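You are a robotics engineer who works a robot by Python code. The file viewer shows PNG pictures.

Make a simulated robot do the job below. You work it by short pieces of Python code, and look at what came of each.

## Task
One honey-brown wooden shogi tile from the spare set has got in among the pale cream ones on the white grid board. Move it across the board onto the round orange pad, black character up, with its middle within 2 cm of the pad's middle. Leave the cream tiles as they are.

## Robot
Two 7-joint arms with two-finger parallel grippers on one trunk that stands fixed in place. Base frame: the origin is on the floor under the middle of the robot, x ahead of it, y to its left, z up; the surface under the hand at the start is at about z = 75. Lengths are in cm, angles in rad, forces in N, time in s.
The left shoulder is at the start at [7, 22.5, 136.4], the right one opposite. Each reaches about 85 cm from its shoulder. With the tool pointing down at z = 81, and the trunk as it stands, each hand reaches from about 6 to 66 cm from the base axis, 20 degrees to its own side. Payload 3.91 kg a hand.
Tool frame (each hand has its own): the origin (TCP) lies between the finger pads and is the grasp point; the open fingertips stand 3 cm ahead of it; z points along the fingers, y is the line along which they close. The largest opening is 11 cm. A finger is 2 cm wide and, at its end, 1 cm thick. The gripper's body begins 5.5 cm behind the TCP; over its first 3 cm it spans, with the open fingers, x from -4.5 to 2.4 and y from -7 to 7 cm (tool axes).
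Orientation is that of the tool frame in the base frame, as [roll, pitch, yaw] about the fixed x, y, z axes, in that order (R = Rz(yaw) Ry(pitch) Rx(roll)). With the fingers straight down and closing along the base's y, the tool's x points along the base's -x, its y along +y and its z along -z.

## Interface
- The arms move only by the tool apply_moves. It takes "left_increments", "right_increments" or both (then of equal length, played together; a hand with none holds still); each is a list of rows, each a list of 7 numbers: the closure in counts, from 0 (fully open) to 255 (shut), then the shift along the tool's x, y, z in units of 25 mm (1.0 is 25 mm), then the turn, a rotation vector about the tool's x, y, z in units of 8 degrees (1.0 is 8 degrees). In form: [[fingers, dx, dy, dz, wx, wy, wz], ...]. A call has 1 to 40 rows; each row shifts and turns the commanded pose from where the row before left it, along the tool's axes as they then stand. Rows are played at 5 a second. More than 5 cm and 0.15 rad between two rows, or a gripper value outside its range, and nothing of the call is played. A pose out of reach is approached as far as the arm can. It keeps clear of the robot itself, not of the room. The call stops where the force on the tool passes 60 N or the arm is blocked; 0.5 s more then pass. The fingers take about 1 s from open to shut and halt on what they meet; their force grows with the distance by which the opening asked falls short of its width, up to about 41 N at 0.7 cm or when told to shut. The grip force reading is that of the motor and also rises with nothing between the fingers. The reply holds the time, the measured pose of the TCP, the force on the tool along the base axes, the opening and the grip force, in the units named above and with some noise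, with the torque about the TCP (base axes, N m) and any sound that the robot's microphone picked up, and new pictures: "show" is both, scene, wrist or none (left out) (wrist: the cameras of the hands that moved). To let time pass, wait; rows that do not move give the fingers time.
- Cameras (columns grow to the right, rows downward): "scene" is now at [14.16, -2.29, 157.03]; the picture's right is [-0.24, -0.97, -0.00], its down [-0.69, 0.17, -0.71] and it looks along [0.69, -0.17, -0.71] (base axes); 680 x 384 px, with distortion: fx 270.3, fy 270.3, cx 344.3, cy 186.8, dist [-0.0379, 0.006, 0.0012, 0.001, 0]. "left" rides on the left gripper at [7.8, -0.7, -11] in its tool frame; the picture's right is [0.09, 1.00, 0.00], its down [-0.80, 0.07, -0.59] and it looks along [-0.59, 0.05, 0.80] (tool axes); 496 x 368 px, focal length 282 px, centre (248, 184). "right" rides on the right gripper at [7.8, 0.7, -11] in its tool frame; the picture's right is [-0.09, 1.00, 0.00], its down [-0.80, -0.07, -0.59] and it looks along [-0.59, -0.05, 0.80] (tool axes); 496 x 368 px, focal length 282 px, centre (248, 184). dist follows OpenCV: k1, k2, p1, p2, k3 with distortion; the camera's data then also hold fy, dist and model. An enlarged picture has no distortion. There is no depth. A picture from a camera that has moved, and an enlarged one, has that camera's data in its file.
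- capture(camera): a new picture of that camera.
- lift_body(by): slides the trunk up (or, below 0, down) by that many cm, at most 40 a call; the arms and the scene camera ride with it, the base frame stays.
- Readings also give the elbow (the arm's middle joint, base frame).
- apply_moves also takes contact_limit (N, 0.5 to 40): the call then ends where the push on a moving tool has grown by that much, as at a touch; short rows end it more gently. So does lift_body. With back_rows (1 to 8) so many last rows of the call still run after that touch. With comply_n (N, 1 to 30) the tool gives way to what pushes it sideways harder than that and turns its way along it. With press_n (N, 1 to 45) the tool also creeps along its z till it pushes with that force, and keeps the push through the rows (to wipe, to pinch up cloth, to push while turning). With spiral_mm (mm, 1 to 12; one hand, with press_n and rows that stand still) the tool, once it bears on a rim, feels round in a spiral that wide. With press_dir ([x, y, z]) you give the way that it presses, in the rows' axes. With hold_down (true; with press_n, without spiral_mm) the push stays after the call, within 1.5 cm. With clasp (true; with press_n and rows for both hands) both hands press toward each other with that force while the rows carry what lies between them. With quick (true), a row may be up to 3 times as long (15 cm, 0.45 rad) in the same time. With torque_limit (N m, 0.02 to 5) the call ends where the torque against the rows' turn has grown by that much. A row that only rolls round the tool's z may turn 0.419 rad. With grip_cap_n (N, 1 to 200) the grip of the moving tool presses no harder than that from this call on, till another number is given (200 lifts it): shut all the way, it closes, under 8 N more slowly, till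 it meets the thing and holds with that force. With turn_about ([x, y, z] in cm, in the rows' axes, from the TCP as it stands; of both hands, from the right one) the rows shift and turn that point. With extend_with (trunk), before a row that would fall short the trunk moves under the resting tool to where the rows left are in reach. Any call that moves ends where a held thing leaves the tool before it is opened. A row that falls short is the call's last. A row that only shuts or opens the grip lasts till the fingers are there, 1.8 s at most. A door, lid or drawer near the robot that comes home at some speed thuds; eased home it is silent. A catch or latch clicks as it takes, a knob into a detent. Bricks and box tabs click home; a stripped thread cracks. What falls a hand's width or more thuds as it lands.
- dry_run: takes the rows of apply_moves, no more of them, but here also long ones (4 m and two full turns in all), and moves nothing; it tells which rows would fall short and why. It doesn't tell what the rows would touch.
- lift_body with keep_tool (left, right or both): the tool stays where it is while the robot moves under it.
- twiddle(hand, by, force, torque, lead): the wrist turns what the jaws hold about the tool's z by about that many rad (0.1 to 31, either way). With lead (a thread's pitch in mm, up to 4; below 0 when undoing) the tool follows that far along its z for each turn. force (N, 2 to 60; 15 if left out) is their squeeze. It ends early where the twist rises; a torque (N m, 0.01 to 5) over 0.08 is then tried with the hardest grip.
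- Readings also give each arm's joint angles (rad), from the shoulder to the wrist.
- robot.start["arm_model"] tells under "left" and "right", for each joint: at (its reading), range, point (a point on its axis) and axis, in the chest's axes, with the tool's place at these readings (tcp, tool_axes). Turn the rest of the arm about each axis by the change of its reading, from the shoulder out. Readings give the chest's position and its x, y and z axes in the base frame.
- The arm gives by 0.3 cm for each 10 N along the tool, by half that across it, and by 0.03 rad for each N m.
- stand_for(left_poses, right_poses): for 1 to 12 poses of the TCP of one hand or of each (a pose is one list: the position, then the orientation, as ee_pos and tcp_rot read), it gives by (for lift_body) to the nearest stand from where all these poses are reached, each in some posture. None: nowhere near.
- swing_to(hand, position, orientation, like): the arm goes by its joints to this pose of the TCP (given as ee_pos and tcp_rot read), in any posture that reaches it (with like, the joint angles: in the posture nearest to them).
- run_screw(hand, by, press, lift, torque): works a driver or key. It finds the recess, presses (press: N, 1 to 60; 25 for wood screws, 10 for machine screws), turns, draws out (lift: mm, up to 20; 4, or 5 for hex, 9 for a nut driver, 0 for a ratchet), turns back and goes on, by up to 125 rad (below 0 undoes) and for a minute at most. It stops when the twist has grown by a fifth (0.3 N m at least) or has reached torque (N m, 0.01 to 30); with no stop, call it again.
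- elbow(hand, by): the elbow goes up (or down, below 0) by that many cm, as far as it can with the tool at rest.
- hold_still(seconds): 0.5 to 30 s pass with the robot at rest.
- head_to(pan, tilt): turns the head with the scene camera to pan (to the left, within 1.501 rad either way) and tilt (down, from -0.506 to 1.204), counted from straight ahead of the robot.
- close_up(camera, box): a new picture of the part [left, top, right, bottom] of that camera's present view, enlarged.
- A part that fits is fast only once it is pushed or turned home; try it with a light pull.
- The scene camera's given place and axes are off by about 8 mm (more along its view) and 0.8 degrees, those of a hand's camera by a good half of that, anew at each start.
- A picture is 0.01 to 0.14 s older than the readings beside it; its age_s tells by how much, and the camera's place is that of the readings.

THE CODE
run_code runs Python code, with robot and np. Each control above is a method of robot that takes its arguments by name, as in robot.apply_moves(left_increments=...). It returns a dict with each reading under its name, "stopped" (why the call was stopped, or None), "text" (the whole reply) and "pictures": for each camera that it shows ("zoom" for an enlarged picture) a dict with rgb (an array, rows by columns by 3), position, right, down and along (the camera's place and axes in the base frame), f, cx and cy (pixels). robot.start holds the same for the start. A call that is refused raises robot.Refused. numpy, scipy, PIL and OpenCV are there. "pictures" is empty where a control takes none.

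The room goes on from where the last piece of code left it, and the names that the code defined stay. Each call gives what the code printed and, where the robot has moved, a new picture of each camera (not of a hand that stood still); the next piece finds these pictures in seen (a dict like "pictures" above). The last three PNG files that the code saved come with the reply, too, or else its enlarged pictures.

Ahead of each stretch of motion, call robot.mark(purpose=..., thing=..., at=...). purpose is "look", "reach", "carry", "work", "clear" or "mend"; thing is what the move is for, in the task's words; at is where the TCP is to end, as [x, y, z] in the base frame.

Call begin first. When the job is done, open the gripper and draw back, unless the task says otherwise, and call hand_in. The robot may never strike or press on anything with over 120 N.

Request:
begin()

```text
The code runs in /workdir/runs/start0.
t: 0.0
left_ee_pos: [35.4, 12.42, 95.57]
left_tcp_rot: [3.14, -0.002, -3.14]
left_ft_force: [0.6, 0.2, -0.1]
left_wrist_torque: [0.0, -0.02, 0.01]
left_finger_gap: 11.0
left_finger_force: 0.0
left_joint angles: [-0.264, -0.099, -0.152, 2.082, -0.485, -1.864, 0.59]
left_elbow: [1.28, 19.29, 106.84]
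right_ee_pos: [52.44, -25.8, 101.03]
right_tcp_rot: [3.14, -0.002, 3.141]
right_ft_force: [-0.9, 0.9, 0.0]
right_wrist_torque: [-0.04, -0.03, -0.02]
right_finger_gap: 10.99
right_finger_force: 0.0
right_joint angles: [1.323, 0.785, -1.48, 1.436, -1.461, -0.162, 2.206]
right_elbow: [29.27, -42.31, 131.26]
trunk travel left (down, up): [-85.9, 8.1]
chest position: [0.41, -0.16, 136.35]
chest axes: [[1.0, -0.0002, -0.0033], [0.0002, 1.0, 0.001], [0.0033, -0.001, 1.0]]
head pan, tilt: [-0.241, 0.784]
at 0 s; pictures: scene, right, left
```

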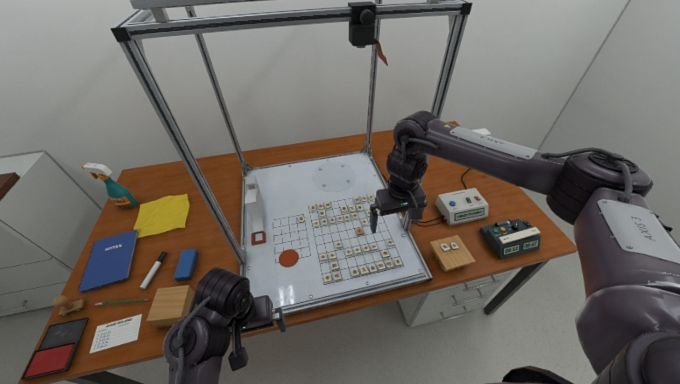

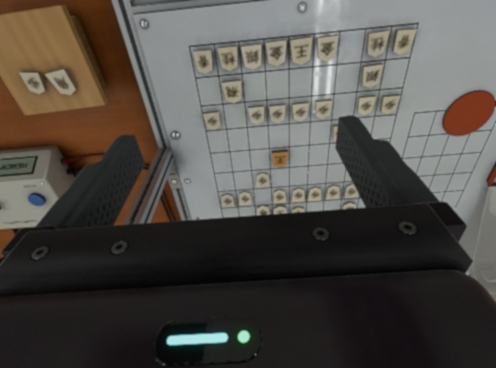

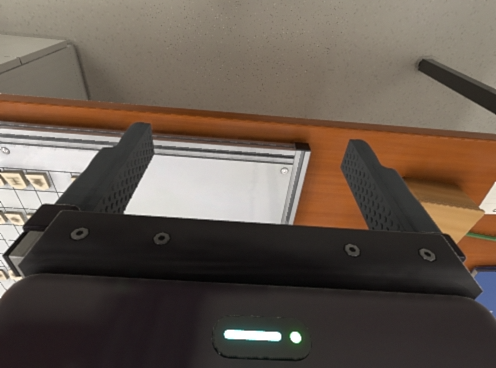

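```python
import numpy as np, cv2
from PIL import Image
print(robot.start.keys())
for k,v in robot.start['pictures'].items():
    print(k,{a:b for a,b in v.items() if a!='rgb'})
z1=robot.close_up(camera='scene',box=[240,150,440,310])
z2=robot.close_up(camera='scene',box=[325,205,395,260])
z3=robot.close_up(camera='right',box=[230,120,330,200])
for z in (z1,z2,z3):
    print({a:b for a,b in z['pictures']['zoom'].items() if a!='rgb'}, z['pictures']['zoom']['rgb'].shape)
```

```text
dict_keys(['stopped', 'text', 't', 'left_ee_pos', 'left_tcp_rot', 'left_ft_force', 'left_wrist_torque', 'left_finger_gap', 'left_finger_force', 'left_joint angles', 'left_elbow', 'right_ee_pos', 'right_tcp_rot', 'right_ft_force', 'right_wrist_torque', 'right_finger_gap', 'right_finger_force', 'right_joint angles', 'right_elbow', 'trunk travel left (down, up)', 'chest position', 'chest axes', 'head pan, tilt', 'pictures', 'arm_model'])
scene {'position': array([ 14.16,  -2.29, 157.03]), 'right': array([-2.394e-01, -9.709e-01, -2.000e-04]), 'down': array([-0.6871,  0.1696, -0.7065]), 'along': array([ 0.6859, -0.169 , -0.7078]), 'f': 270.3, 'cx': 344.3, 'cy': 186.8, 'fy': 270.3, 'dist': array([-0.0379,  0.006 ,  0.0012,  0.001 ,  0.    ]), 'model': 'radial', 'age_s': 0.03}
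right {'position': array([ 44.61, -25.28, 111.92]), 'right': array([0.089 , 0.996 , 0.0025]), 'down': array([ 0.802 , -0.0732,  0.5929]), 'along': array([ 0.5908, -0.0508, -0.8053]), 'f': 282.3, 'cx': 248.0, 'cy': 184.0, 'age_s': 0.018}
left {'position': array([ 27.71,  11.79, 106.71]), 'right': array([-0.0868,  0.9962,  0.0012]), 'down': array([0.8018, 0.0692, 0.5936]), 'along': array([ 0.5913,  0.0524, -0.8047]), 'f': 282.3, 'cx': 248.0, 'cy': 184.0, 'age_s': 0.023}
{'position': array([ 14.16,  -2.29, 157.03]), 'right': array([-2.394e-01, -9.709e-01, -2.000e-04]), 'down': array([-0.6871,  0.1696, -0.7065]), 'along': array([ 0.6859, -0.169 , -0.7078]), 'f': 643.0, 'cx': 350.8, 'cy': 88.3, 'age_s': 0.03} (385, 680, 3)
{'position': array([ 14.16,  -2.29, 157.03]), 'right': array([-2.394e-01, -9.709e-01, -2.000e-04]), 'down': array([-0.6871,  0.1696, -0.7065]), 'along': array([ 0.6859, -0.169 , -0.7078]), 'f': 1886.2, 'cx': 229.9, 'cy': -127.0, 'age_s': 0.03} (385, 680, 3)
{'position': array([ 44.61, -25.28, 111.92]), 'right': array([0.089 , 0.996 , 0.0025]), 'down': array([ 0.802 , -0.0732,  0.5929]), 'along': array([ 0.5908, -0.0508, -0.8053]), 'f': 1298.4, 'cx': 100.8, 'cy': 294.4, 'age_s': 0.018} (368, 496, 3)
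at 0 s; pictures: 002_zoom.png, 003_zoom.png, 004_zoom.png
```

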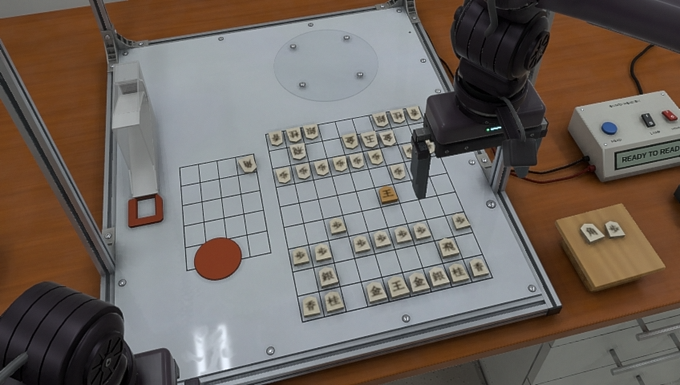

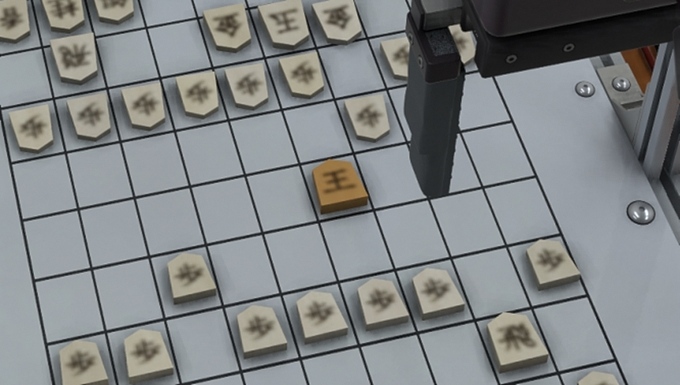

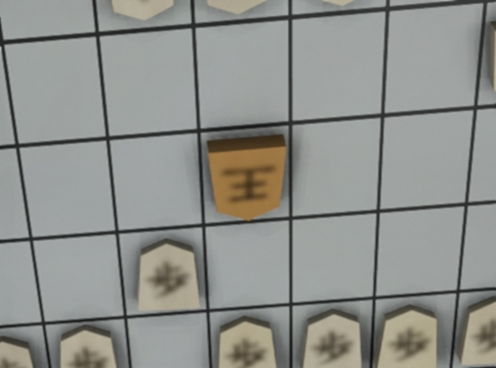

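```python
def ray(p,u,v):
    if 'dist' in p:
        K=np.array([[p['f'],0,p['cx']],[0,p.get('fy',p['f']),p['cy']],[0,0,1]])
        x,y=cv2.undistortPoints(np.array([[[u,v]]],float),K,np.array(p['dist']))[0,0]
    else:
        x=(u-p['cx'])/p['f']; y=(v-p['cy'])/p['f']
    d=np.array(p['along'])+x*np.array(p['right'])+y*np.array(p['down'])
    return np.array(p['position']),d/np.linalg.norm(d)
def onz(p,u,v,z):
    o,d=ray(p,u,v); return o+d*(z-o[2])/d[2]
def tri(*rs):
    A=np.zeros((3,3));b=np.zeros(3)
    for o,d in rs:
        M=np.eye(3)-np.outer(d,d);A+=M;b+=M@o
    x=np.linalg.solve(A,b)
    return x,[float(np.linalg.norm((np.eye(3)-np.outer(d,d))@(x-o))) for o,d in rs]
def proj(p,X):
    d=np.array(X)-p['position']; z=d@p['along']
    return np.array([p['cx']+p['f']*(d@p['right'])/z,p['cy']+p['f']*(d@p['down'])/z])
Z1,Z2,Z3=[z['pictures']['zoom'] for z in (z1,z2,z3)]
print('tile char',tri(ray(Z2,339,181),ray(Z3,248,185)))
print('tip',tri(ray(Z2,331,158),ray(Z3,248,220)))
print('corner bl top',tri(ray(Z2,318,205),ray(Z3,286,147)))
print('corner br top',tri(ray(Z2,367,196),ray(Z3,208,153)))
R0=robot.start['pictures']['right']
print('pad',tri(ray(Z1,218,258),ray(R0,470,113)))
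z4=robot.close_up(camera='right',box=[396,70,496,150])
z5=robot.close_up(camera='scene',box=[260,235,320,280])
z6=robot.close_up(camera='right',box=[170,10,430,210])
```

```text
tile char (array([ 69.10080751, -22.10450612,  74.50807205]), [0.989899363584795, 0.9898993635848156])
tip (array([ 70.85415361, -22.14586072,  74.1077179 ]), [1.0340723779312322, 1.0340723779312169])
corner bl top (array([ 67.92986295, -20.71443722,  74.31828866]), [1.080267179999028, 1.0802671799990442])
corner br top (array([ 67.75165967, -23.33565103,  74.54500712]), [1.0500669713504134, 1.0500669713504038])
pad (array([63.63597614,  4.46731263, 75.02829412]), [1.1438159398479848, 1.143815939847979])
at 0 s; pictures: 005_zoom.png, 006_zoom.png, 007_zoom.png
```

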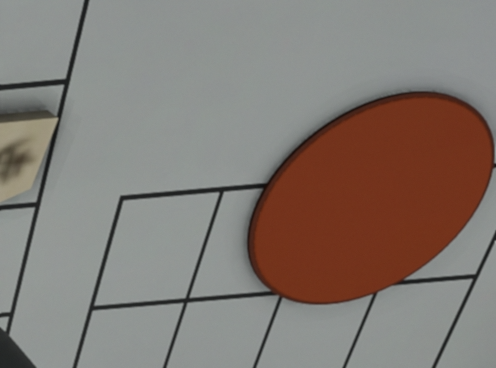

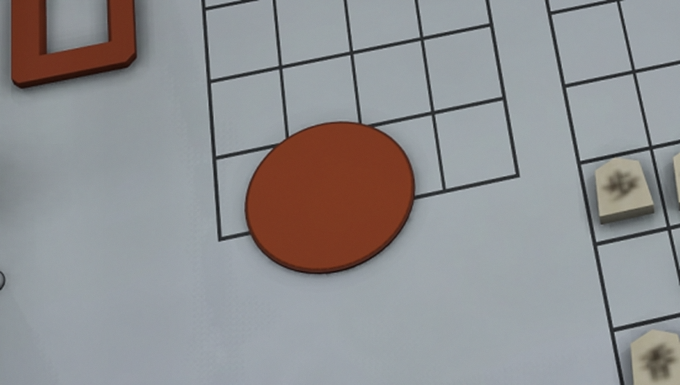

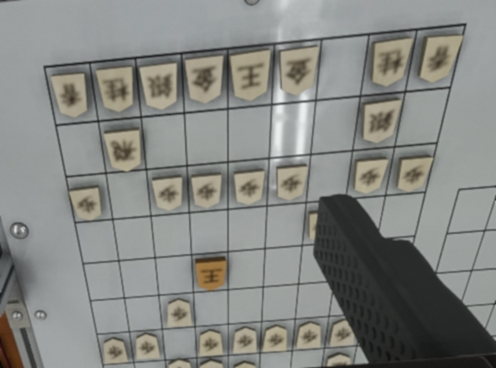

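```python
S0=robot.start['pictures']['scene']; L0=robot.start['pictures']['left']
Z4,Z5,Z6=[z['pictures']['zoom'] for z in (z4,z5,z6)]
for n,(u,v) in dict(postL=(113,270),postR=(500,190),FR=(558,308),BL=(112,50),BR=(402,10),pad=(218,258),tile=(387,193)).items():
    print(n,onz(Z1,u,v,76).round(1))
for n,(u,v),xy in [('L',(122,33),onz(Z1,113,270,76)),('R',(467,8),onz(Z1,500,190,76))]:
    o,d=ray(S0,u,v); t=((xy-o)[:2]@d[:2])/(d[:2]@d[:2]); print(n,o+t*d)
for z in (74,75,76,77):
    print(z,'R grid corners',onz(Z6,44,67,z).round(2),onz(Z6,466,24,z).round(2),'tile',onz(Z3,248,185,z+.8).round(2),'pad',onz(Z4,372,198,z).round(2))
    print('  S',onz(Z1,491,277,z).round(2),onz(Z1,301,322,z).round(2),onz(Z2,339,181,z+.8).round(2),onz(Z5,330,197,z).round(2))
a=robot.close_up(camera='scene',box=[200,240,450,340])
b=robot.close_up(camera='left',box=[0,100,330,250])
c=robot.close_up(camera='scene',box=[100,0,500,230])
```

```text
postL [66. 19. 76.]
postR [ 65.7 -38.6  76. ]
FR [ 46.1 -38.5  76. ]
BL [113.5  19.8  76. ]
BR [112.  -37.1  76. ]
pad [64.4  4.6 76. ]
tile [ 69.4 -21.6  76. ]
L [ 65.56211608  19.92942559 145.57463569]
R [ 65.69896169 -38.67228794 145.70591856]
74 R grid corners [ 50.89 -33.    74.  ] [50.83 -5.6  74.  ] tile [ 67.76 -22.32  74.8 ] pad [62.88  4.49 74.  ]
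  S [ 53.36 -32.31  74.  ] [53.3  -5.06 74.  ] [ 70.09 -22.02  74.8 ] [65.5   4.81 74.  ]
75 R grid corners [ 50.72 -32.79  75.  ] [50.66 -6.12 75.  ] tile [ 67.14 -22.4   75.8 ] pad [62.4  3.7 75. ]
  S [ 52.89 -31.95  75.  ] [52.83 -5.03 75.  ] [ 69.41 -21.78  75.8 ] [64.88  4.73 75.  ]
76 R grid corners [ 50.56 -32.59  76.  ] [50.5  -6.64 76.  ] tile [ 66.52 -22.48  76.8 ] pad [61.92  2.92 76.  ]
  S [ 52.41 -31.59  76.  ] [52.36 -4.99 76.  ] [ 68.73 -21.54  76.8 ] [64.26  4.64 76.  ]
77 R grid corners [ 50.39 -32.39  77.  ] [50.33 -7.16 77.  ] tile [ 65.89 -22.55  77.8 ] pad [61.44  2.13 77.  ]
  S [ 51.94 -31.23  77.  ] [51.89 -4.96 77.  ] [ 68.05 -21.3   77.8 ] [63.64  4.56 77.  ]
at 0 s; pictures: 008_zoom.png, 009_zoom.png, 010_zoom.png
```

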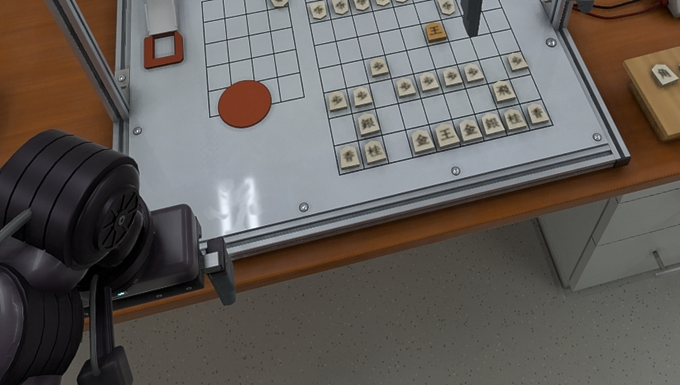

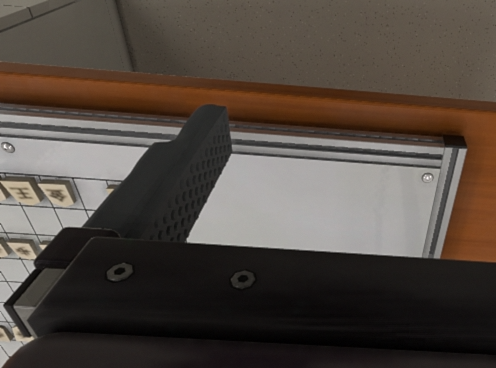

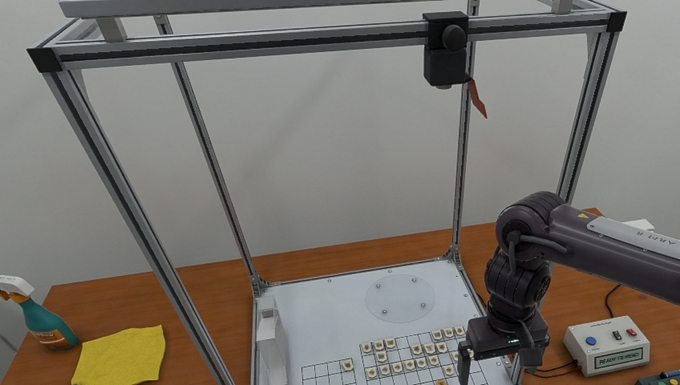

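```python
A,B=a['pictures']['zoom'],b['pictures']['zoom']
d1=robot.close_up(camera='right',box=[262,0,362,75])
d2=robot.close_up(camera='left',box=[0,135,90,235])
D1,D2=d1['pictures']['zoom'],d2['pictures']['zoom']
print('screw L-R',tri(ray(B,8,147),ray(R0,302,7)))
print('screw L-S',tri(ray(B,8,147),ray(A,456,171)))
print('screw R-S',tri(ray(R0,302,7),ray(A,456,171)))
print('king L-R',tri(ray(B,22,191),ray(Z6,251,73)))
for z in (79,):
    print(robot.stand_for(right_poses=[[67,-22.3,z,np.pi,0,np.pi],[62.5,3.7,z,np.pi,0,np.pi],[67,-22.3,z+7,np.pi,0,np.pi],[62.5,3.7,z+7,np.pi,0,np.pi]])['text'])
print(robot.start['arm_model']['right'])
```

```text
screw L-R (array([ 48.56481908, -18.96349852,  73.74923745]), [0.61604677067899, 0.6160467706789903])
screw L-S (array([ 50.03817029, -19.10185759,  73.42195372]), [0.5867721807773966, 0.5867721807774084])
screw R-S (array([ 48.48016806, -18.99858222,  76.61713021]), [0.9978168153271267, 0.9978168153271134])
king L-R (array([ 52.94161143, -19.00621146,  74.36007603]), [0.5760337361586988, 0.5760337361586915])
by: None
{'at': [1.32348, 0.7854, -1.47969, 1.43606, -1.46102, -0.16232, 2.20522], 'range': [[-1.15192, 2.96706], [-0.40143, 2.56563], [-2.56563, 2.56563], [0.03491, 2.51327], [-1.46608, 1.46608], [-2.00713, 2.00713], [-3.00197, 3.00197]], 'point': [[6.54, -15.36, 0.06], [6.54, -22.36, 0.06], [12.72, -28.73, -1.47], [28.54, -42.17, -5.2], [52.25, -26.59, -8.5], [51.58, -25.62, -15.91], [51.6, -25.63, -21.41]], 'axis': [[0.0, -1.0, 0.001], [-0.2416, -0.001, -0.9704], [0.6861, -0.7073, -0.1701], [0.1781, -0.0634, 0.982], [0.5852, -0.7955, -0.1575], [0.8058, 0.5921, 0.0035], [0.0053, -0.0012, -1.0]], 'slides': [False, False, False, False, False, False, False], 'tcp': [51.68, -25.64, -34.91], 'tool_axes': [[-1.0, 0.0008, -0.0053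], [0.0008, 1.0, -0.0012], [0.0053, -0.0012, -1.0]]}
at 0 s; pictures: scene, 011_zoom.png, 012_zoom.png
```

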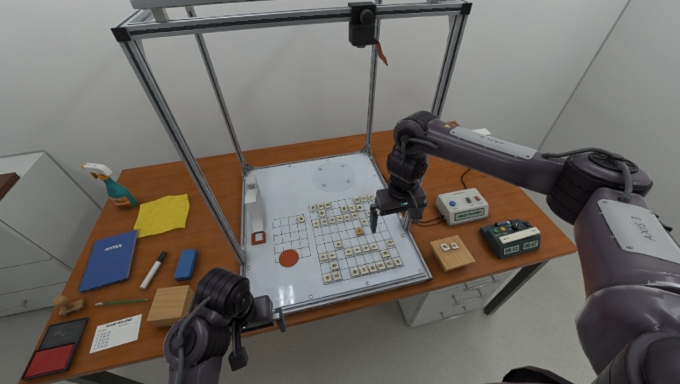

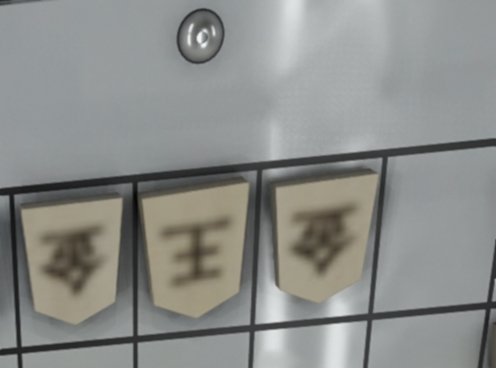

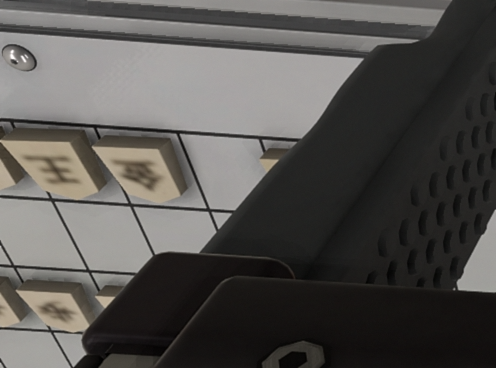

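```python
from scipy.spatial.transform import Rotation as Rot
def ori(lean=0,yaw=0,roll=0):
    # lean: fingers tip forward(+x) deg ; yaw about base z
    R=Rot.from_euler('z',yaw,degrees=True)*Rot.from_euler('y',-lean,degrees=True)*Rot.from_euler('x',roll,degrees=True)*Rot.from_euler('xyz',[np.pi,0,np.pi])
    return R
print(ori(20).as_matrix().round(2))
for lean in (0,10,20,30):
    for nm,P in dict(tile=[67.5,-22.3,78],pad=[63,4,78]).items():
        e=list(ori(lean).as_euler('xyz'))
        print(lean,nm,'R',robot.stand_for(right_poses=[P+e])['text'],'| L',robot.stand_for(left_poses=[P+e])['text'])
```

```text
[[-0.94  0.    0.34]
 [ 0.    1.    0.  ]
 [-0.34  0.   -0.94]]
0 tile R by: -30.0 | L by: None
0 pad R by: None | L by: -40.0
10 tile R by: -40.0 | L by: None
10 pad R by: -40.0 | L by: -30.0
20 tile R by: -40.0 | L by: None
20 pad R by: -40.0 | L by: -40.0
30 tile R by: -30.0 | L by: None
30 pad R by: -40.0 | L by: -30.0
at 0 s; pictures: scene
```

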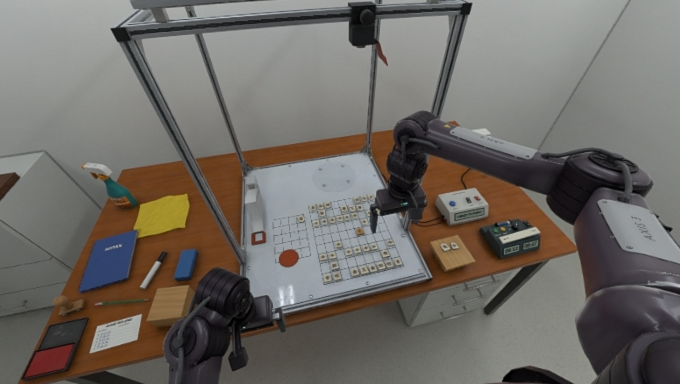

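```python
from scipy.optimize import least_squares
AM=robot.start['arm_model']
def fk(side,q,full=False):
    m=AM[side]; R=np.eye(3); t=np.zeros(3); pts=[]
    for i in range(7):
        p=np.array(m['point'][i]); a=np.array(m['axis'][i]); a=a/np.linalg.norm(a)
        pts.append(R@p+t)
        Ri=Rot.from_rotvec(a*(q[i]-m['at'][i])).as_matrix()
        t=R@(p-Ri@p)+t; R=R@Ri
    P=R@np.array(m['tcp'])+t; T=R@np.array(m['tool_axes']).T
    return (P,T,np.array(pts)) if full else (P,T)
C0=np.array(robot.start['chest position']); CA=np.array(robot.start['chest axes']).T
def ik(side,P,Rm,dz,q0,margin=0.05):
    m=AM[side]; rg=np.array(m['range']); lo=rg[:,0]+margin; hi=rg[:,1]-margin
    Pc=CA.T@(np.array(P)-C0-[0,0,dz]); Tc=CA.T@Rm
    def f(q):
        p,T=fk(side,q)
        return np.r_[p-Pc,20*Rot.from_matrix(T@Tc.T).as_rotvec(),0.02*(q-q0)]
    s=least_squares(f,np.clip(q0,lo+1e-3,hi-1e-3),bounds=(lo,hi))
    return s.x,np.linalg.norm(s.fun[:6])
q0=np.array(AM['right']['at'])
for dz in (-12,-16,-20,-25,-30):
  for lean in (0,10,20):
    q1,e1=ik('right',[67.3,-22.3,78],ori(lean).as_matrix(),dz,q0)
    q2,e2=ik('right',[63,4,78.5],ori(lean,20).as_matrix(),dz,q1)
    print(dz,lean,'tile',round(e1,2),q1.round(2),'pad',round(e2,2),q2.round(2))
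print('table edge',onz(L0,200,113,73),onz(L0,400,127,73),onz(A,350,255,73))
print('frame edge',onz(L0,200,134,75),onz(L0,308,143,75))
```

```text
-12 0 tile 1.81 [ 1.28  0.   -2.52  0.23 -0.81  0.73  2.28] pad 3.12 [ 1.33 -0.35 -2.52  0.36 -0.8   0.61  2.36]
-12 10 tile 0.0 [ 1.3   0.09 -2.23  0.35 -0.86  0.41  2.14] pad 0.72 [ 1.32 -0.35 -2.52  0.39 -0.74  0.51  2.4 ]
-12 20 tile 0.0 [ 1.21  0.38 -1.66  0.74 -0.84 -0.18  1.9 ] pad 0.0 [ 1.2  -0.12 -1.71  0.56 -0.88 -0.23  1.85]
-16 0 tile 1.02 [ 1.36  0.   -2.52  0.26 -0.9   0.78  2.24] pad 2.32 [ 1.43 -0.35 -2.52  0.43 -0.84  0.67  2.37]
-16 10 tile 0.0 [ 1.33  0.2  -1.78  0.45 -1.08  0.07  1.88] pad 0.0 [ 1.4  -0.35 -2.42  0.4  -0.87  0.5   2.31]
-16 20 tile 0.0 [ 1.27  0.45 -1.62  0.87 -0.93 -0.22  1.93] pad 0.0 [ 1.27 -0.05 -1.66  0.72 -0.96 -0.28  1.91]
-20 0 tile 0.44 [ 1.44  0.   -2.52  0.29 -1.    0.81  2.19] pad 1.71 [ 1.52 -0.35 -2.52  0.49 -0.88  0.73  2.39]
-20 10 tile 0.0 [ 1.38  0.28 -1.67  0.59 -1.17 -0.03  1.88] pad 0.0 [ 1.39 -0.32 -1.86  0.29 -1.17  0.12  1.9 ]
-20 20 tile 0.0 [ 1.32  0.49 -1.58  0.96 -1.02 -0.25  1.97] pad 0.0 [ 1.33 -0.01 -1.61  0.82 -1.05 -0.3   1.97]
-25 0 tile 0.0 [ 1.55  0.02 -2.52  0.36 -1.09  0.85  2.15] pad 1.17 [ 1.64 -0.35 -2.52  0.55 -0.92  0.81  2.4 ]
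-25 10 tile 0.0 [ 1.45  0.34 -1.61  0.69 -1.27 -0.07  1.92] pad 0.0 [ 1.47 -0.22 -1.67  0.46 -1.28 -0.04  1.9 ]
-25 20 tile 0.0 [ 1.4   0.53 -1.54  1.03 -1.13 -0.26  2.01] pad 0.0 [ 1.41  0.02 -1.57  0.9  -1.16 -0.29  2.03]
-30 0 tile 0.0 [ 1.69  0.06 -2.5   0.5  -1.14  0.85  2.15] pad 0.88 [ 1.76 -0.35 -2.52  0.6  -0.96  0.89  2.4 ]
-30 10 tile 0.0 [ 1.53  0.37 -1.58  0.74 -1.37 -0.07  1.94] pad 0.0 [ 1.55 -0.19 -1.62  0.53 -1.37 -0.04  1.94]
-30 20 tile 0.0 [ 1.47  0.55 -1.5   1.08 -1.23 -0.25  2.04] pad 0.0 [ 1.49  0.04 -1.52  0.95 -1.25 -0.27  2.07]
table edge [41.99674599  7.0422576  73.        ] [41.67220476 32.76288325 73.        ] [44.33642503 -4.66536337 73.        ]
frame edge [43.87952534  7.28660558 75.        ] [43.95924108 20.83606259 75.        ]
at 0 s; pictures: none, as the robot has not moved
```

```python
def pose_of(r,side='right'):
    return np.array(r[side+'_ee_pos'],float),Rot.from_euler('xyz',r[side+'_tcp_rot'])
def rows_from(P0,R0_,wps):
    # wps: list of (P,R,grip); each is one row
    rows=[];P=np.array(P0,float);R=R0_
    for Pn,Rn,g in wps:
        d=R.inv().apply(np.array(Pn)-P)/2.5
        w=(R.inv()*Rn).as_rotvec()/np.radians(8)
        rows.append([float(g)]+[float(x) for x in d]+[float(x) for x in w])
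        P=np.array(Pn,float);R=Rn
    return rows
def seg(P0,Ra,P1,Rb,n,g0,g1=None,ease=True):
    g1=g0 if g1 is None else g1
    out=[];rv=(Ra.inv()*Rb).as_rotvec()
    for i in range(1,n+1):
        s=i/n
        if ease: s=0.5-0.5*np.cos(np.pi*s)
        out.append((np.array(P0)*(1-s)+np.array(P1)*s,Ra*Rot.from_rotvec(rv*s),round(g0+(g1-g0)*i/n)))
    return out
Pc,Rc=pose_of(robot.start)
for dz in (14,17,20):
  for lean in (12,15,20):
    up=np.array([0,0,dz])
    pts=[(Pc,Rc),(np.array([66,-22.3,84])+up,ori(lean)),(np.array([67.5,-22.3,77.5])+up,ori(lean)),(np.array([67,-21,83])+up,ori(lean)),(np.array([63,4,83])+up,ori(lean,15)),(np.array([63,4,77.5])+up,ori(lean,15))]
    w=[]
    for (Pa,Ra),(Pb,Rb) in zip(pts[:-1],pts[1:]): w+=seg(Pa,Ra,Pb,Rb,6,150,ease=False)
    print(dz,lean,robot.dry_run(right_increments=rows_from(Pc,Rc,w))['text'])
```

```text
14 12 every row is in reach
14 15 every row is in reach
14 20 every row is in reach
17 12 every row is in reach
17 15 every row is in reach
17 20 every row is in reach
20 12 every row is in reach
20 15 every row is in reach
20 20 every row is in reach
at 0 s; pictures: scene
```

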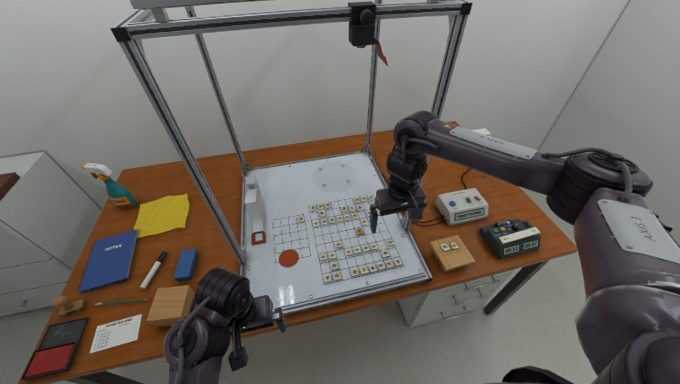

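```python
robot.mark(purpose='reach',thing='honey-brown shogi tile',at=[52.4,-25.8,85.0])
r1=robot.lift_body(by=-16)
print(r1['text'])
```

```text
t: 2.5
left_ee_pos: [35.3, 12.51, 79.7]
left_tcp_rot: [3.14, -0.002, -3.14]
left_ft_force: [-0.8, 0.2, 0.6]
left_wrist_torque: [-0.02, 0.02, 0.02]
left_finger_gap: 11.0
left_finger_force: 0.1
left_joint angles: [-0.262, -0.099, -0.154, 2.079, -0.485, -1.862, 0.59]
left_elbow: [1.42, 19.2, 90.94]
right_ee_pos: [52.3, -25.88, 85.23]
right_tcp_rot: [3.138, -0.002, 3.141]
right_ft_force: [0.7, -0.3, -1.3]
right_wrist_torque: [-0.01, -0.03, 0.03]
right_finger_gap: 10.99
right_finger_force: 0.1
right_joint angles: [1.325, 0.784, -1.484, 1.433, -1.459, -0.159, 2.204]
right_elbow: [28.99, -42.22, 115.22]
trunk travel left (down, up): [-69.9, 24.1]
chest position: [0.42, -0.12, 120.5]
chest axes: [[1.0, 0.0, -0.0031], [0.0, 1.0, 0.0009], [0.0031, -0.0009, 1.0]]
head pan, tilt: [-0.241, 0.784]
at 3 s; pictures: scene, right, left
```

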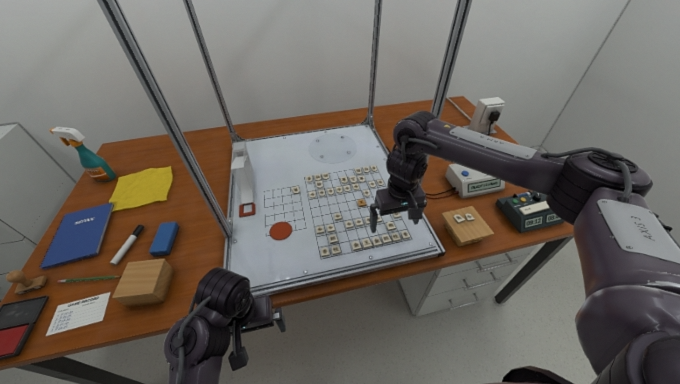

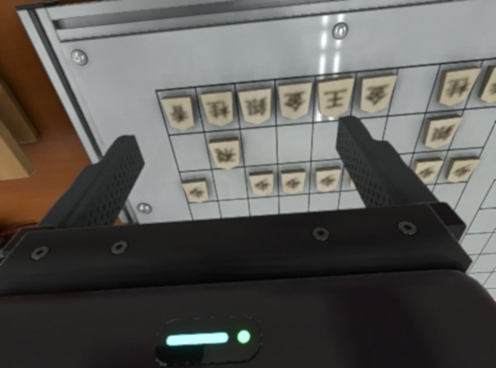

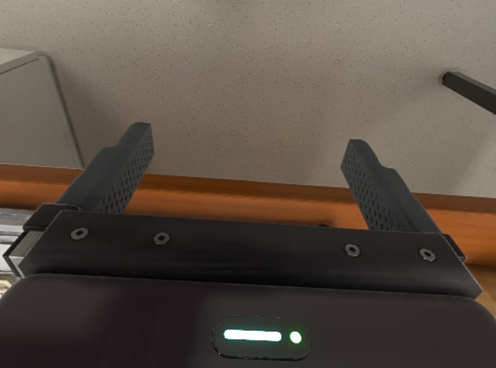

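```python
R1=seen['right']; S1=seen['scene']; L1=seen['left']
print(tri(ray(R1,156,90),ray(Z6,44,67)))
print(tri(ray(R1,340,31),ray(D1,200,36)))
print(tri(ray(R1,80,57),ray(R0,144,24)))
print(tri(ray(R1,144,208),ray(Z6,19,230)))
e1=robot.close_up(camera='right',box=[140,30,400,220])['pictures']['zoom']
e2=robot.close_up(camera='scene',box=[255,160,435,270])['pictures']['zoom']
```

```text
(array([ 50.8440038 , -32.83808134,  74.56642242]), [0.06536018322390312, 0.06536018322388373])
(array([ 47.97515673, -19.48733399,  75.14968443]), [0.06253292336527838, 0.06253292336527556])
(array([ 48.09157931, -37.62480787,  74.36499116]), [0.08389105752105819, 0.08389105752105364])
(array([ 62.16390111, -37.25053617,  74.75603648]), [0.04636573878197932, 0.046365738781978146])
at 3 s; pictures: 044_zoom.png, 045_zoom.png
```

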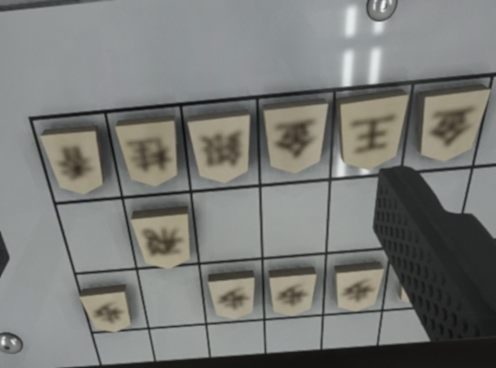

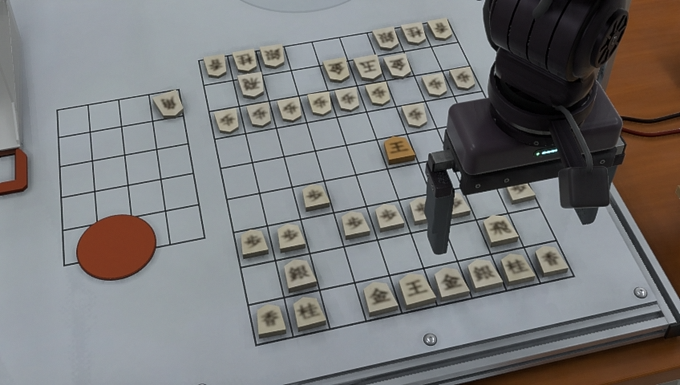

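```python
LEAN=14
Pc,Rc=pose_of(r1)
P1=np.array([66.0,-22.35,81.8]); Rg=ori(LEAN)
w=seg(Pc,Rc,P1,Rg,9,0,152)
# hold the height for the first part of the way
for i,(p,R,g) in enumerate(w):
    s=(i+1)/9; p[2]+=1.0*np.sin(np.pi*s)
rows=rows_from(Pc,Rc,w)
print(robot.dry_run(right_increments=rows)['text'])
robot.mark(purpose='reach',thing='honey-brown shogi tile',at=[float(x) for x in P1])
r2=robot.apply_moves(right_increments=rows)
print(r2['text'])
```

```text
every row is in reach
t: 4.9
left_ee_pos: [35.3, 12.53, 79.66]
left_tcp_rot: [3.14, -0.002, -3.14]
left_ft_force: [0.3, 0.1, -0.8]
left_wrist_torque: [0.0, 0.01, 0.01]
left_finger_gap: 11.0
left_finger_force: 0.1
left_joint angles: [-0.264, -0.094, -0.154, 2.073, -0.487, -1.855, 0.593]
left_elbow: [1.22, 19.62, 91.48]
right_ee_pos: [65.96, -22.31, 81.76]
right_tcp_rot: [-3.137, 0.247, 3.139]
right_ft_force: [0.4, 0.1, -0.3]
right_wrist_torque: [0.01, 0.0, 0.0]
right_finger_gap: 4.38
right_finger_force: 0.0
right_joint angles: [1.358, 0.456, -1.642, 0.911, -1.1, -0.164, 2.004]
right_elbow: [34.11, -34.06, 114.53]
right joints allow a turn about the tool's z of: [4.189, -5.585]
trunk travel left (down, up): [-69.9, 24.1]
chest position: [0.39, -0.12, 120.73]
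chest axes: [[1.0, 0.0, -0.0036], [0.0, 1.0, 0.0008], [0.0036, -0.0008, 1.0]]
head pan, tilt: [-0.241, 0.784]
at 5 s; pictures: scene, right
```

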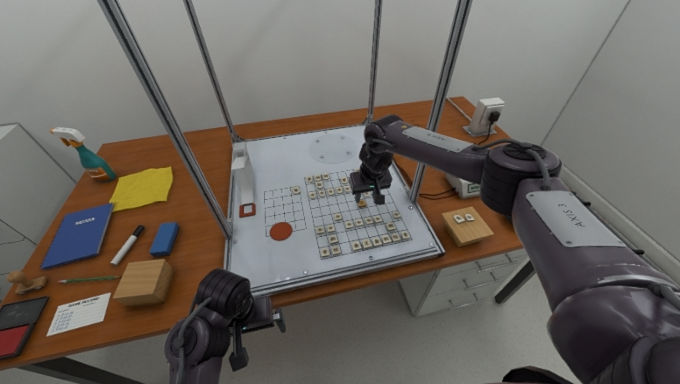

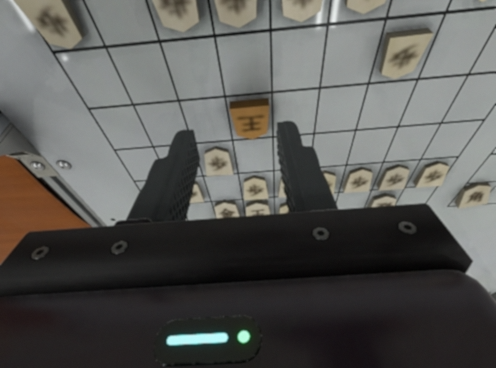

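```python
from scipy.ndimage import map_coordinates
R2=seen['right']; S2=seen['scene']
f1=robot.close_up(camera='right',box=[160,60,320,180])['pictures']['zoom']
def corr(p,c):
    # c: 3 shift (cam axes), 3 rot(deg, cam axes)
    M=np.array([p['right'],p['down'],p['along']]).T
    U,_,Vt=np.linalg.svd(M); M=U@Vt
    M2=M@Rot.from_rotvec(np.radians(c[3:6])).as_matrix()
    q=dict(p); q['position']=p['position']+M@c[:3]; q['right'],q['down'],q['along']=M2.T
    return q
def gp(g,i,j):
    c,s=np.cos(g[3]),np.sin(g[3]); x=i*g[4]; y=j*g[5]
    return np.array([g[0]+c*x-s*y,g[1]+s*x+c*y,g[2]])
def find(p,pc,g,rad):
    im=p['rgb'].astype(float); gray=im.mean(2); H,W=gray.shape; out=[]
    for kind in (0,1):
      for k in range(10):
        for t in np.arange(0.15,9,1/3):
            i,j=(k,t) if kind==0 else (t,k)
            i2,j2=(k,t+.1) if kind==0 else (t+.1,k)
            if (gp(g,i,j)-pc['position'])@pc['along']<3: continue
            u=proj(pc,gp(g,i,j)); d=proj(pc,gp(g,i2,j2))-u; d/=np.linalg.norm(d); n=np.array([-d[1],d[0]])
            if not(rad+5<u[0]<W-rad-5 and rad+5<u[1]<H-rad-5): continue
            ss=np.arange(-rad-4,rad+4.01,.25)
            pr=np.mean([map_coordinates(gray,[u[1]+ss*n[1]+e*d[1]-.5,u[0]+ss*n[0]+e*d[0]-.5],order=1) for e in(-1,0,1)],0)
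            m=16+np.argmin(pr[16:-16]); l,r=pr[m-14],pr[m+14]
            if min(l,r)<105 or abs(l-r)>14 or min(l,r)-pr[m]<25: continue
            wv=np.clip((l+r)/2-pr[m-12:m+13]-8,0,None); s0=(wv*ss[m-12:m+13]).sum()/wv.sum()
            col=im[int(u[1]+(s0+3.5)*n[1]),int(u[0]+(s0+3.5)*n[0])]; col2=im[int(u[1]+(s0-3.5)*n[1]),int(u[0]+(s0-3.5)*n[0])]
            if col[0]-col[2]>14 or col2[0]-col2[2]>14: continue
            out.append((i,j,u+s0*n,n))
    return out
print(onz(R2,156,90,74.7),onz(R2,215,35,74.7),onz(R2,271,30,74.7),onz(R2,89,108,74.7),onz(R2,272,92,74.7),onz(R2,273,138,74.7))
g=np.array([50.8,-32.85,74.7,0,3.25,3.0]); cR=np.zeros(6)
print(onz(Z6,44,67,74.7),onz(Z6,90,301,74.7),onz(Z6,466,24,74.7))
```

```text
[ 65.10744213 -27.94737382  74.7       ] [ 62.23788381 -23.75579233  74.7       ] [ 62.26569743 -20.79231272  74.7       ] [ 65.95846153 -32.69410552  74.7       ] [ 65.94652131 -20.82075999  74.7       ] [ 69.74193513 -20.83133683  74.7       ]
[ 50.77267348 -32.85391522  74.7       ] [ 69.36937713 -32.81652171  74.7       ] [50.71151396 -5.9678567  74.7       ]
at 5 s; pictures: 049_zoom.png
```

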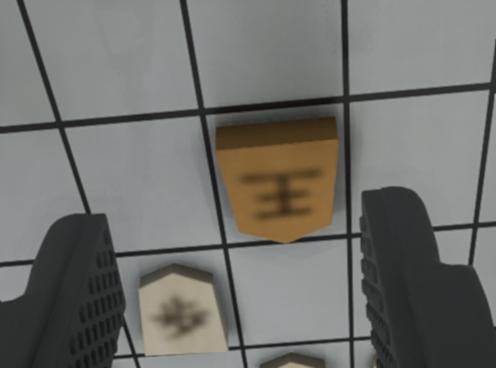

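```python
g=np.array([50.8,-32.8,74.7,0,3.74,2.99]); cR=np.zeros(6); cS=np.zeros(6)
Rv=[Z6,Z3,e1,R2,f1]; Sv=[Z1,Z2,e2]
def fit(Rv,Sv,g,cR,cS,rad):
    obsR=[find(p,corr(p,cR),g,rad) for p in Rv]; obsS=[find(p,corr(p,cS),g,rad) for p in Sv]
    def f(x):
        g=x[:6];cR=x[6:12];cS=x[12:18];res=[]
        for ps,obs,c in((Rv,obsR,cR),(Sv,obsS,cS)):
            for p,o in zip(ps,obs):
                pc=corr(p,c); sc=0.5*max(1,p['f']/282)
                res+= [ (proj(pc,gp(g,i,j))-u)@n/sc*0.35 for i,j,u,n in o]
        return np.r_[res,cR[:3]/.3,cR[3:]/.3,cS[:3]/.6,cS[3:]/.55]
    s=least_squares(f,np.r_[g,cR,cS],loss='soft_l1')
    print([len(o) for o in obsR+obsS],'med',np.median(np.abs(s.fun[:-12]))/.35*.5)
    return s.x[:6],s.x[6:12],s.x[12:18]
for rad in (7,4,3):
    g,cR,cS=fit(Rv,[],g,cR,cS,rad); print(g.round(3),cR.round(2))
fc=corr(f1,cR)
zb=g[2]
print('bottom corners',onz(fc,216,127,zb),onz(fc,335,117,zb))
for h in (.7,.8,.9,1.0): print(h,'top corners',onz(fc,217,150,zb+h),onz(fc,338,139,zb+h))
print('tip',onz(fc,286,243,zb+.6),'shoulders',onz(fc,239,232,zb+.6),onz(fc,331,223,zb+.6))
print('pad',onz(corr(Z4,cR),372,198,zb+.3))
# finger tips in tool frame
P2,Rr2=pose_of(r2)
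for u,v in ((105,214),(66,215),(362,191),(405,187)):
    for lab,cam in (('raw',f1),('cor',fc)):
        o,d=ray(cam,u,v); o=Rr2.inv().apply(o-P2); d=Rr2.inv().apply(d); print(lab,(o+d*(3-o[2])/d[2]).round(2),end=' ')
    print()
```

```text
[194, 98, 80, 119, 17] med 0.06609079408590207
[ 5.0892e+01 -3.2780e+01  7.4705e+01 -2.0000e-03  3.7630e+00  3.0120e+00] [-0.01 -0.08 -0.34 -0.54  0.1   0.34]
[193, 103, 80, 140, 17] med 0.0737217917075912
[ 5.0898e+01 -3.2771e+01  7.4710e+01 -2.0000e-03  3.7630e+00  3.0130e+00] [-0.01 -0.07 -0.34 -0.54  0.1   0.36]
[194, 100, 79, 140, 17] med 0.07525701317512852
[ 5.0898e+01 -3.2770e+01  7.4710e+01 -2.0000e-03  3.7630e+00  3.0130e+00] [-0.01 -0.07 -0.34 -0.54  0.1   0.36]
bottom corners [ 66.36649694 -23.5140352   74.70996454] [ 66.3859537  -20.98401721  74.70996454]
0.7 top corners [ 66.44286732 -23.49041672  75.40996454] [ 66.43782431 -20.97088838  75.40996454]
0.8 top corners [ 66.37058037 -23.47838328  75.50996454] [ 66.36557082 -20.97557226  75.50996454]
0.9 top corners [ 66.29829342 -23.46634983  75.60996454] [ 66.29331733 -20.98025613  75.60996454]
1.0 top corners [ 66.22600646 -23.45431638  75.70996454] [ 66.22106383 -20.98494001  75.70996454]
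tip [ 69.26071895 -22.26591689  75.30996454] shoulders [ 68.80624364 -23.31516178  75.30996454] [ 68.76757992 -21.19656527  75.30996454]
pad [62.87260901  4.21649115 75.00996454]
raw [ 1.39 -2.93  3.  ] cor [ 1.4  -2.95  3.  ] 
raw [ 1.43 -3.6   3.  ] cor [ 1.44 -3.64  3.  ] 
raw [1.43 1.52 3.  ] cor [1.42 1.59 3.  ] 
raw [1.44 2.25 3.  ] cor [1.42 2.33 3.  ]
at 5 s; pictures: none, as the robot has not moved
```

```python
h1=robot.close_up(camera='right',box=[160,110,240,170])['pictures']['zoom']
h2=robot.close_up(camera='right',box=[250,105,330,165])['pictures']['zoom']
im=Image.fromarray(R1['rgb']).resize((496*3,368*3),Image.BICUBIC).crop((0,300,1488,840)); im=im.point(lambda v:min(255,int(255*(v/255)**.6))); im.save('o1.png')
for n,h in (('h1',h1),('h2',h2)):
    Image.fromarray(h['rgb']).resize((992,736),Image.BICUBIC).point(lambda v:min(255,int(255*(v/255)**.7))).save(n+'.png')
```

```text
at 5 s; pictures: o1.png, h1.png, h2.png
```

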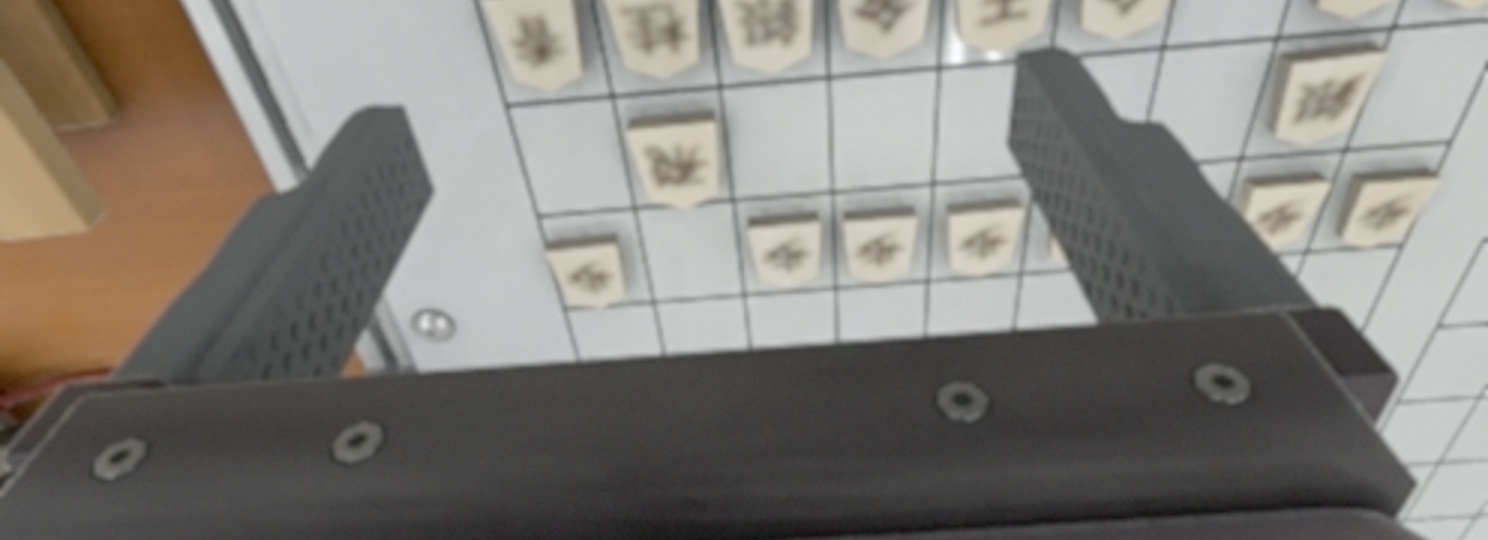

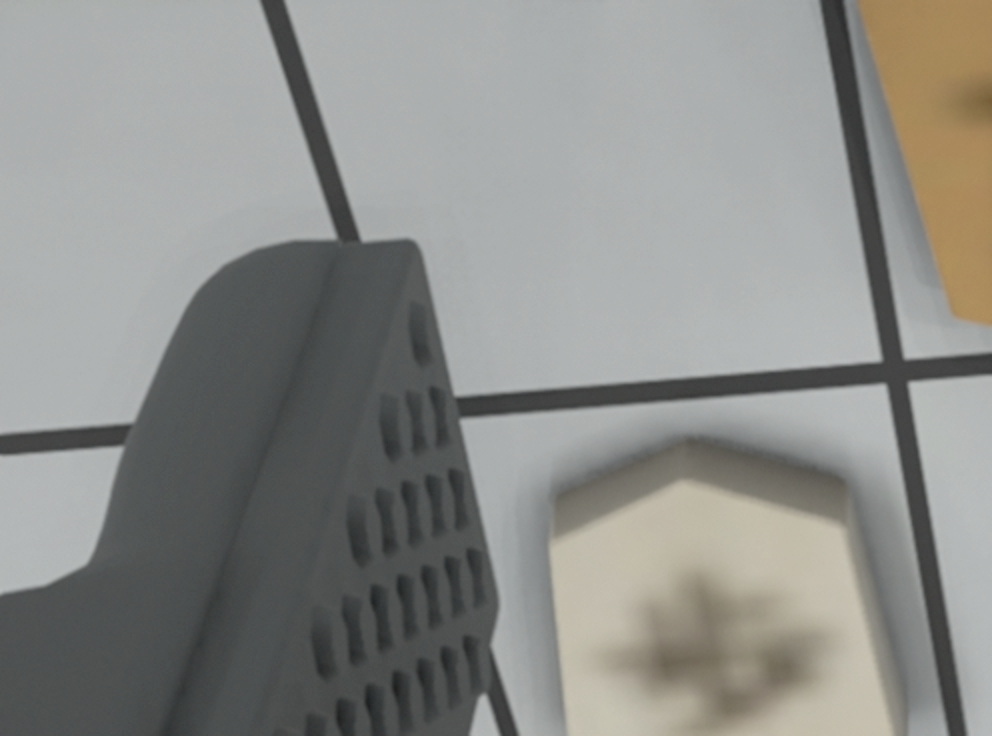

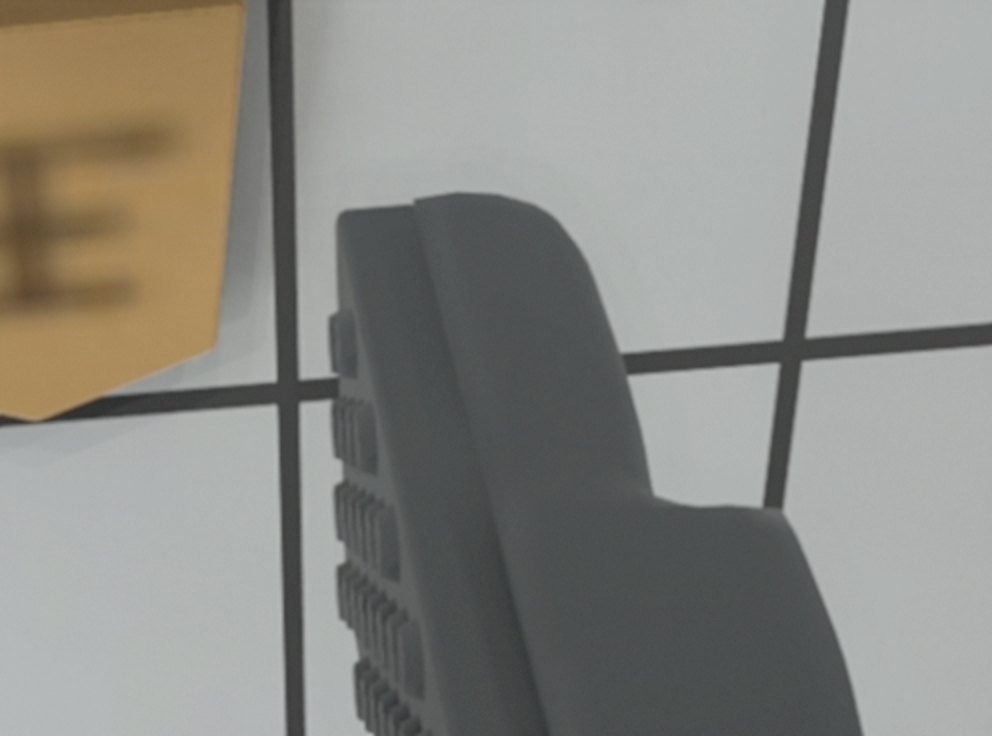

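```python
Pr1,Rr1=pose_of(r1)
def toolcam(p,side_pos=(7.8,0.7,-11)):
    # the camera in the tool frame, from the readings of the picture
    return p
def to_tool(p,P,R):
    q=dict(p); q['position']=R.inv().apply(p['position']-P)
    for k in('right','down','along'): q[k]=R.inv().apply(p[k])
    return q
T1=to_tool(R1,Pr1,Rr1); Th1=to_tool(h1,P2,Rr2); Th2=to_tool(h2,P2,Rr2)
print(T1['position'],Th1['position'],T1['along'],Th1['along'])
fo=[(T1,+1,-1,10.99,(403/3,100+107/3)),(T1,-1,-1,10.99,(433/3,100+188/3)),(T1,+1,1,10.99,(1016/3,100+55/3)),(T1,-1,1,10.99,(1008/3,100+143/3)),
    (Th1,+1,-1,4.42,(415/2,240/2)),(Th1,-1,-1,4.42,(498/2,605/2)),(Th2,+1,1,4.42,(338/2,213/2))]
so=[(-1,0,(120/3,100+457/3)),(-1,1,(357/3,100+441/3)),(1,1,(962/3,100+401/3)),(1,0,(1222/3,100+384/3))]
def fit2(Rv,Sv,g,cR,cS,rad,ex):
    obsR=[find(p,corr(p,cR),g,rad) for p in Rv]; obsS=[find(p,corr(p,cS),g,rad) for p in Sv]
    def f(x,show=False):
        g=x[:6];cR=x[6:12];cS=x[12:18];e,wd,zt,sx,sz,y0,y1=x[18:25];res=[]
        for ps,obs,c in((Rv,obsR,cR),(Sv,obsS,cS)):
            for p,o in zip(ps,obs):
                pc=corr(p,c); sc=0.5*max(1,p['f']/282)
                res+= [ (proj(pc,gp(g,i,j))-u)@n/sc*0.25 for i,j,u,n in o]
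        r2_=[]
        for cam,ax,sy,gap,uv in fo:
            r2_+=list((proj(corr(cam,cR),[ax*wd,sy*(gap/2+e),zt])-uv)/(cam['f']/282)/0.7)
        for sy,k,uv in so:
            r2_+=list((proj(corr(T1,cR),[sx,sy*(y0,y1)[k],sz])-uv)/0.7)
        if show: print(np.round(r2_,1))
        return np.r_[res,r2_,cR[:3]/.35,cR[3:]/.35,cS[:3]/.6,cS[3:]/.55,(e-.05)/.08,(wd-1)/.1,(zt-3)/.08,(sx-2.4)/.4]
    s=least_squares(f,np.r_[g,cR,cS,ex],loss='soft_l1'); f(s.x,True)
    print([len(o) for o in obsR+obsS])
    return s.x[:6],s.x[6:12],s.x[12:18],s.x[18:]
ex=np.array([.05,1,3,2.4,-6,4,2])
for k in range(2):
    g,cR,cS,ex=fit2(Rv,[],g,cR,cS,5,ex) if k==0 else fit2(Rv,[],g,cR,cS,3,ex)
    print(g.round(3),cR.round(2),ex.round(2))
fc=corr(f1,cR); zb=g[2]
print('bottom corners',onz(fc,216,127,zb),onz(fc,335,117,zb))
print('top corners',onz(fc,217,150,zb+.8),onz(fc,338,139,zb+.8))
print('tip',onz(fc,286,243,zb+.6),'shoulders',onz(fc,239,232,zb+.6),onz(fc,331,223,zb+.6))
print('pawn',onz(fc,139,277,zb),onz(fc,174,263,zb),onz(fc,213,274,zb))
print('pad',onz(corr(Z4,cR),372,198,zb+.3))
```

```text
[  7.72177882   0.63389038 -10.70236959] [  7.70210677   0.54434317 -10.77261537] [-0.59273927 -0.05443681  0.80352574] [-0.5916872  -0.05180909  0.80441803]
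[-0.3 -0.2  0.2  1.   0.  -0.7 -0.8  0.3  0.5  0.4 -0.  -1.4  0.9  0.4
  0.4 -0.3 -0.5 -0.  -0.4  0.2  0.4  0.1]
[193, 99, 79, 137, 17]
[ 5.1259e+01 -3.2074e+01  7.4992e+01 -2.0000e-03  3.7550e+00  3.0050e+00] [ 0.68  0.3  -0.27 -0.53  0.15  0.35] [ 0.09  0.92  3.    1.99 -6.04  4.89  2.69]
[-0.3 -0.2  0.2  1.   0.  -0.7 -0.8  0.3  0.5  0.4 -0.  -1.4  0.9  0.4
  0.4 -0.3 -0.5 -0.  -0.4  0.2  0.4  0.1]
[193, 103, 80, 140, 19]
[ 5.1259e+01 -3.2074e+01  7.4992e+01 -2.0000e-03  3.7550e+00  3.0060e+00] [ 0.68  0.3  -0.27 -0.53  0.15  0.35] [ 0.09  0.92  3.    1.99 -6.05  4.89  2.69]
bottom corners [ 66.69539716 -22.83831383  74.99156236] [ 66.71401035 -20.31297764  74.99156236]
top corners [ 66.69850226 -22.80291507  75.79156236] [ 66.69274741 -20.3049955   75.79156236]
tip [ 69.58258627 -21.5909422   75.59156236] shoulders [ 69.12929957 -22.63839312  75.59156236] [ 69.09022175 -20.52396082  75.59156236]
pawn [ 70.85328013 -25.3742149   74.99156236] [ 70.47735999 -24.41836016  74.99156236] [ 70.95601004 -23.51552876  74.99156236]
pad [63.20456209  4.82500192 75.29156236]
at 5 s; pictures: none, as the robot has not moved
```

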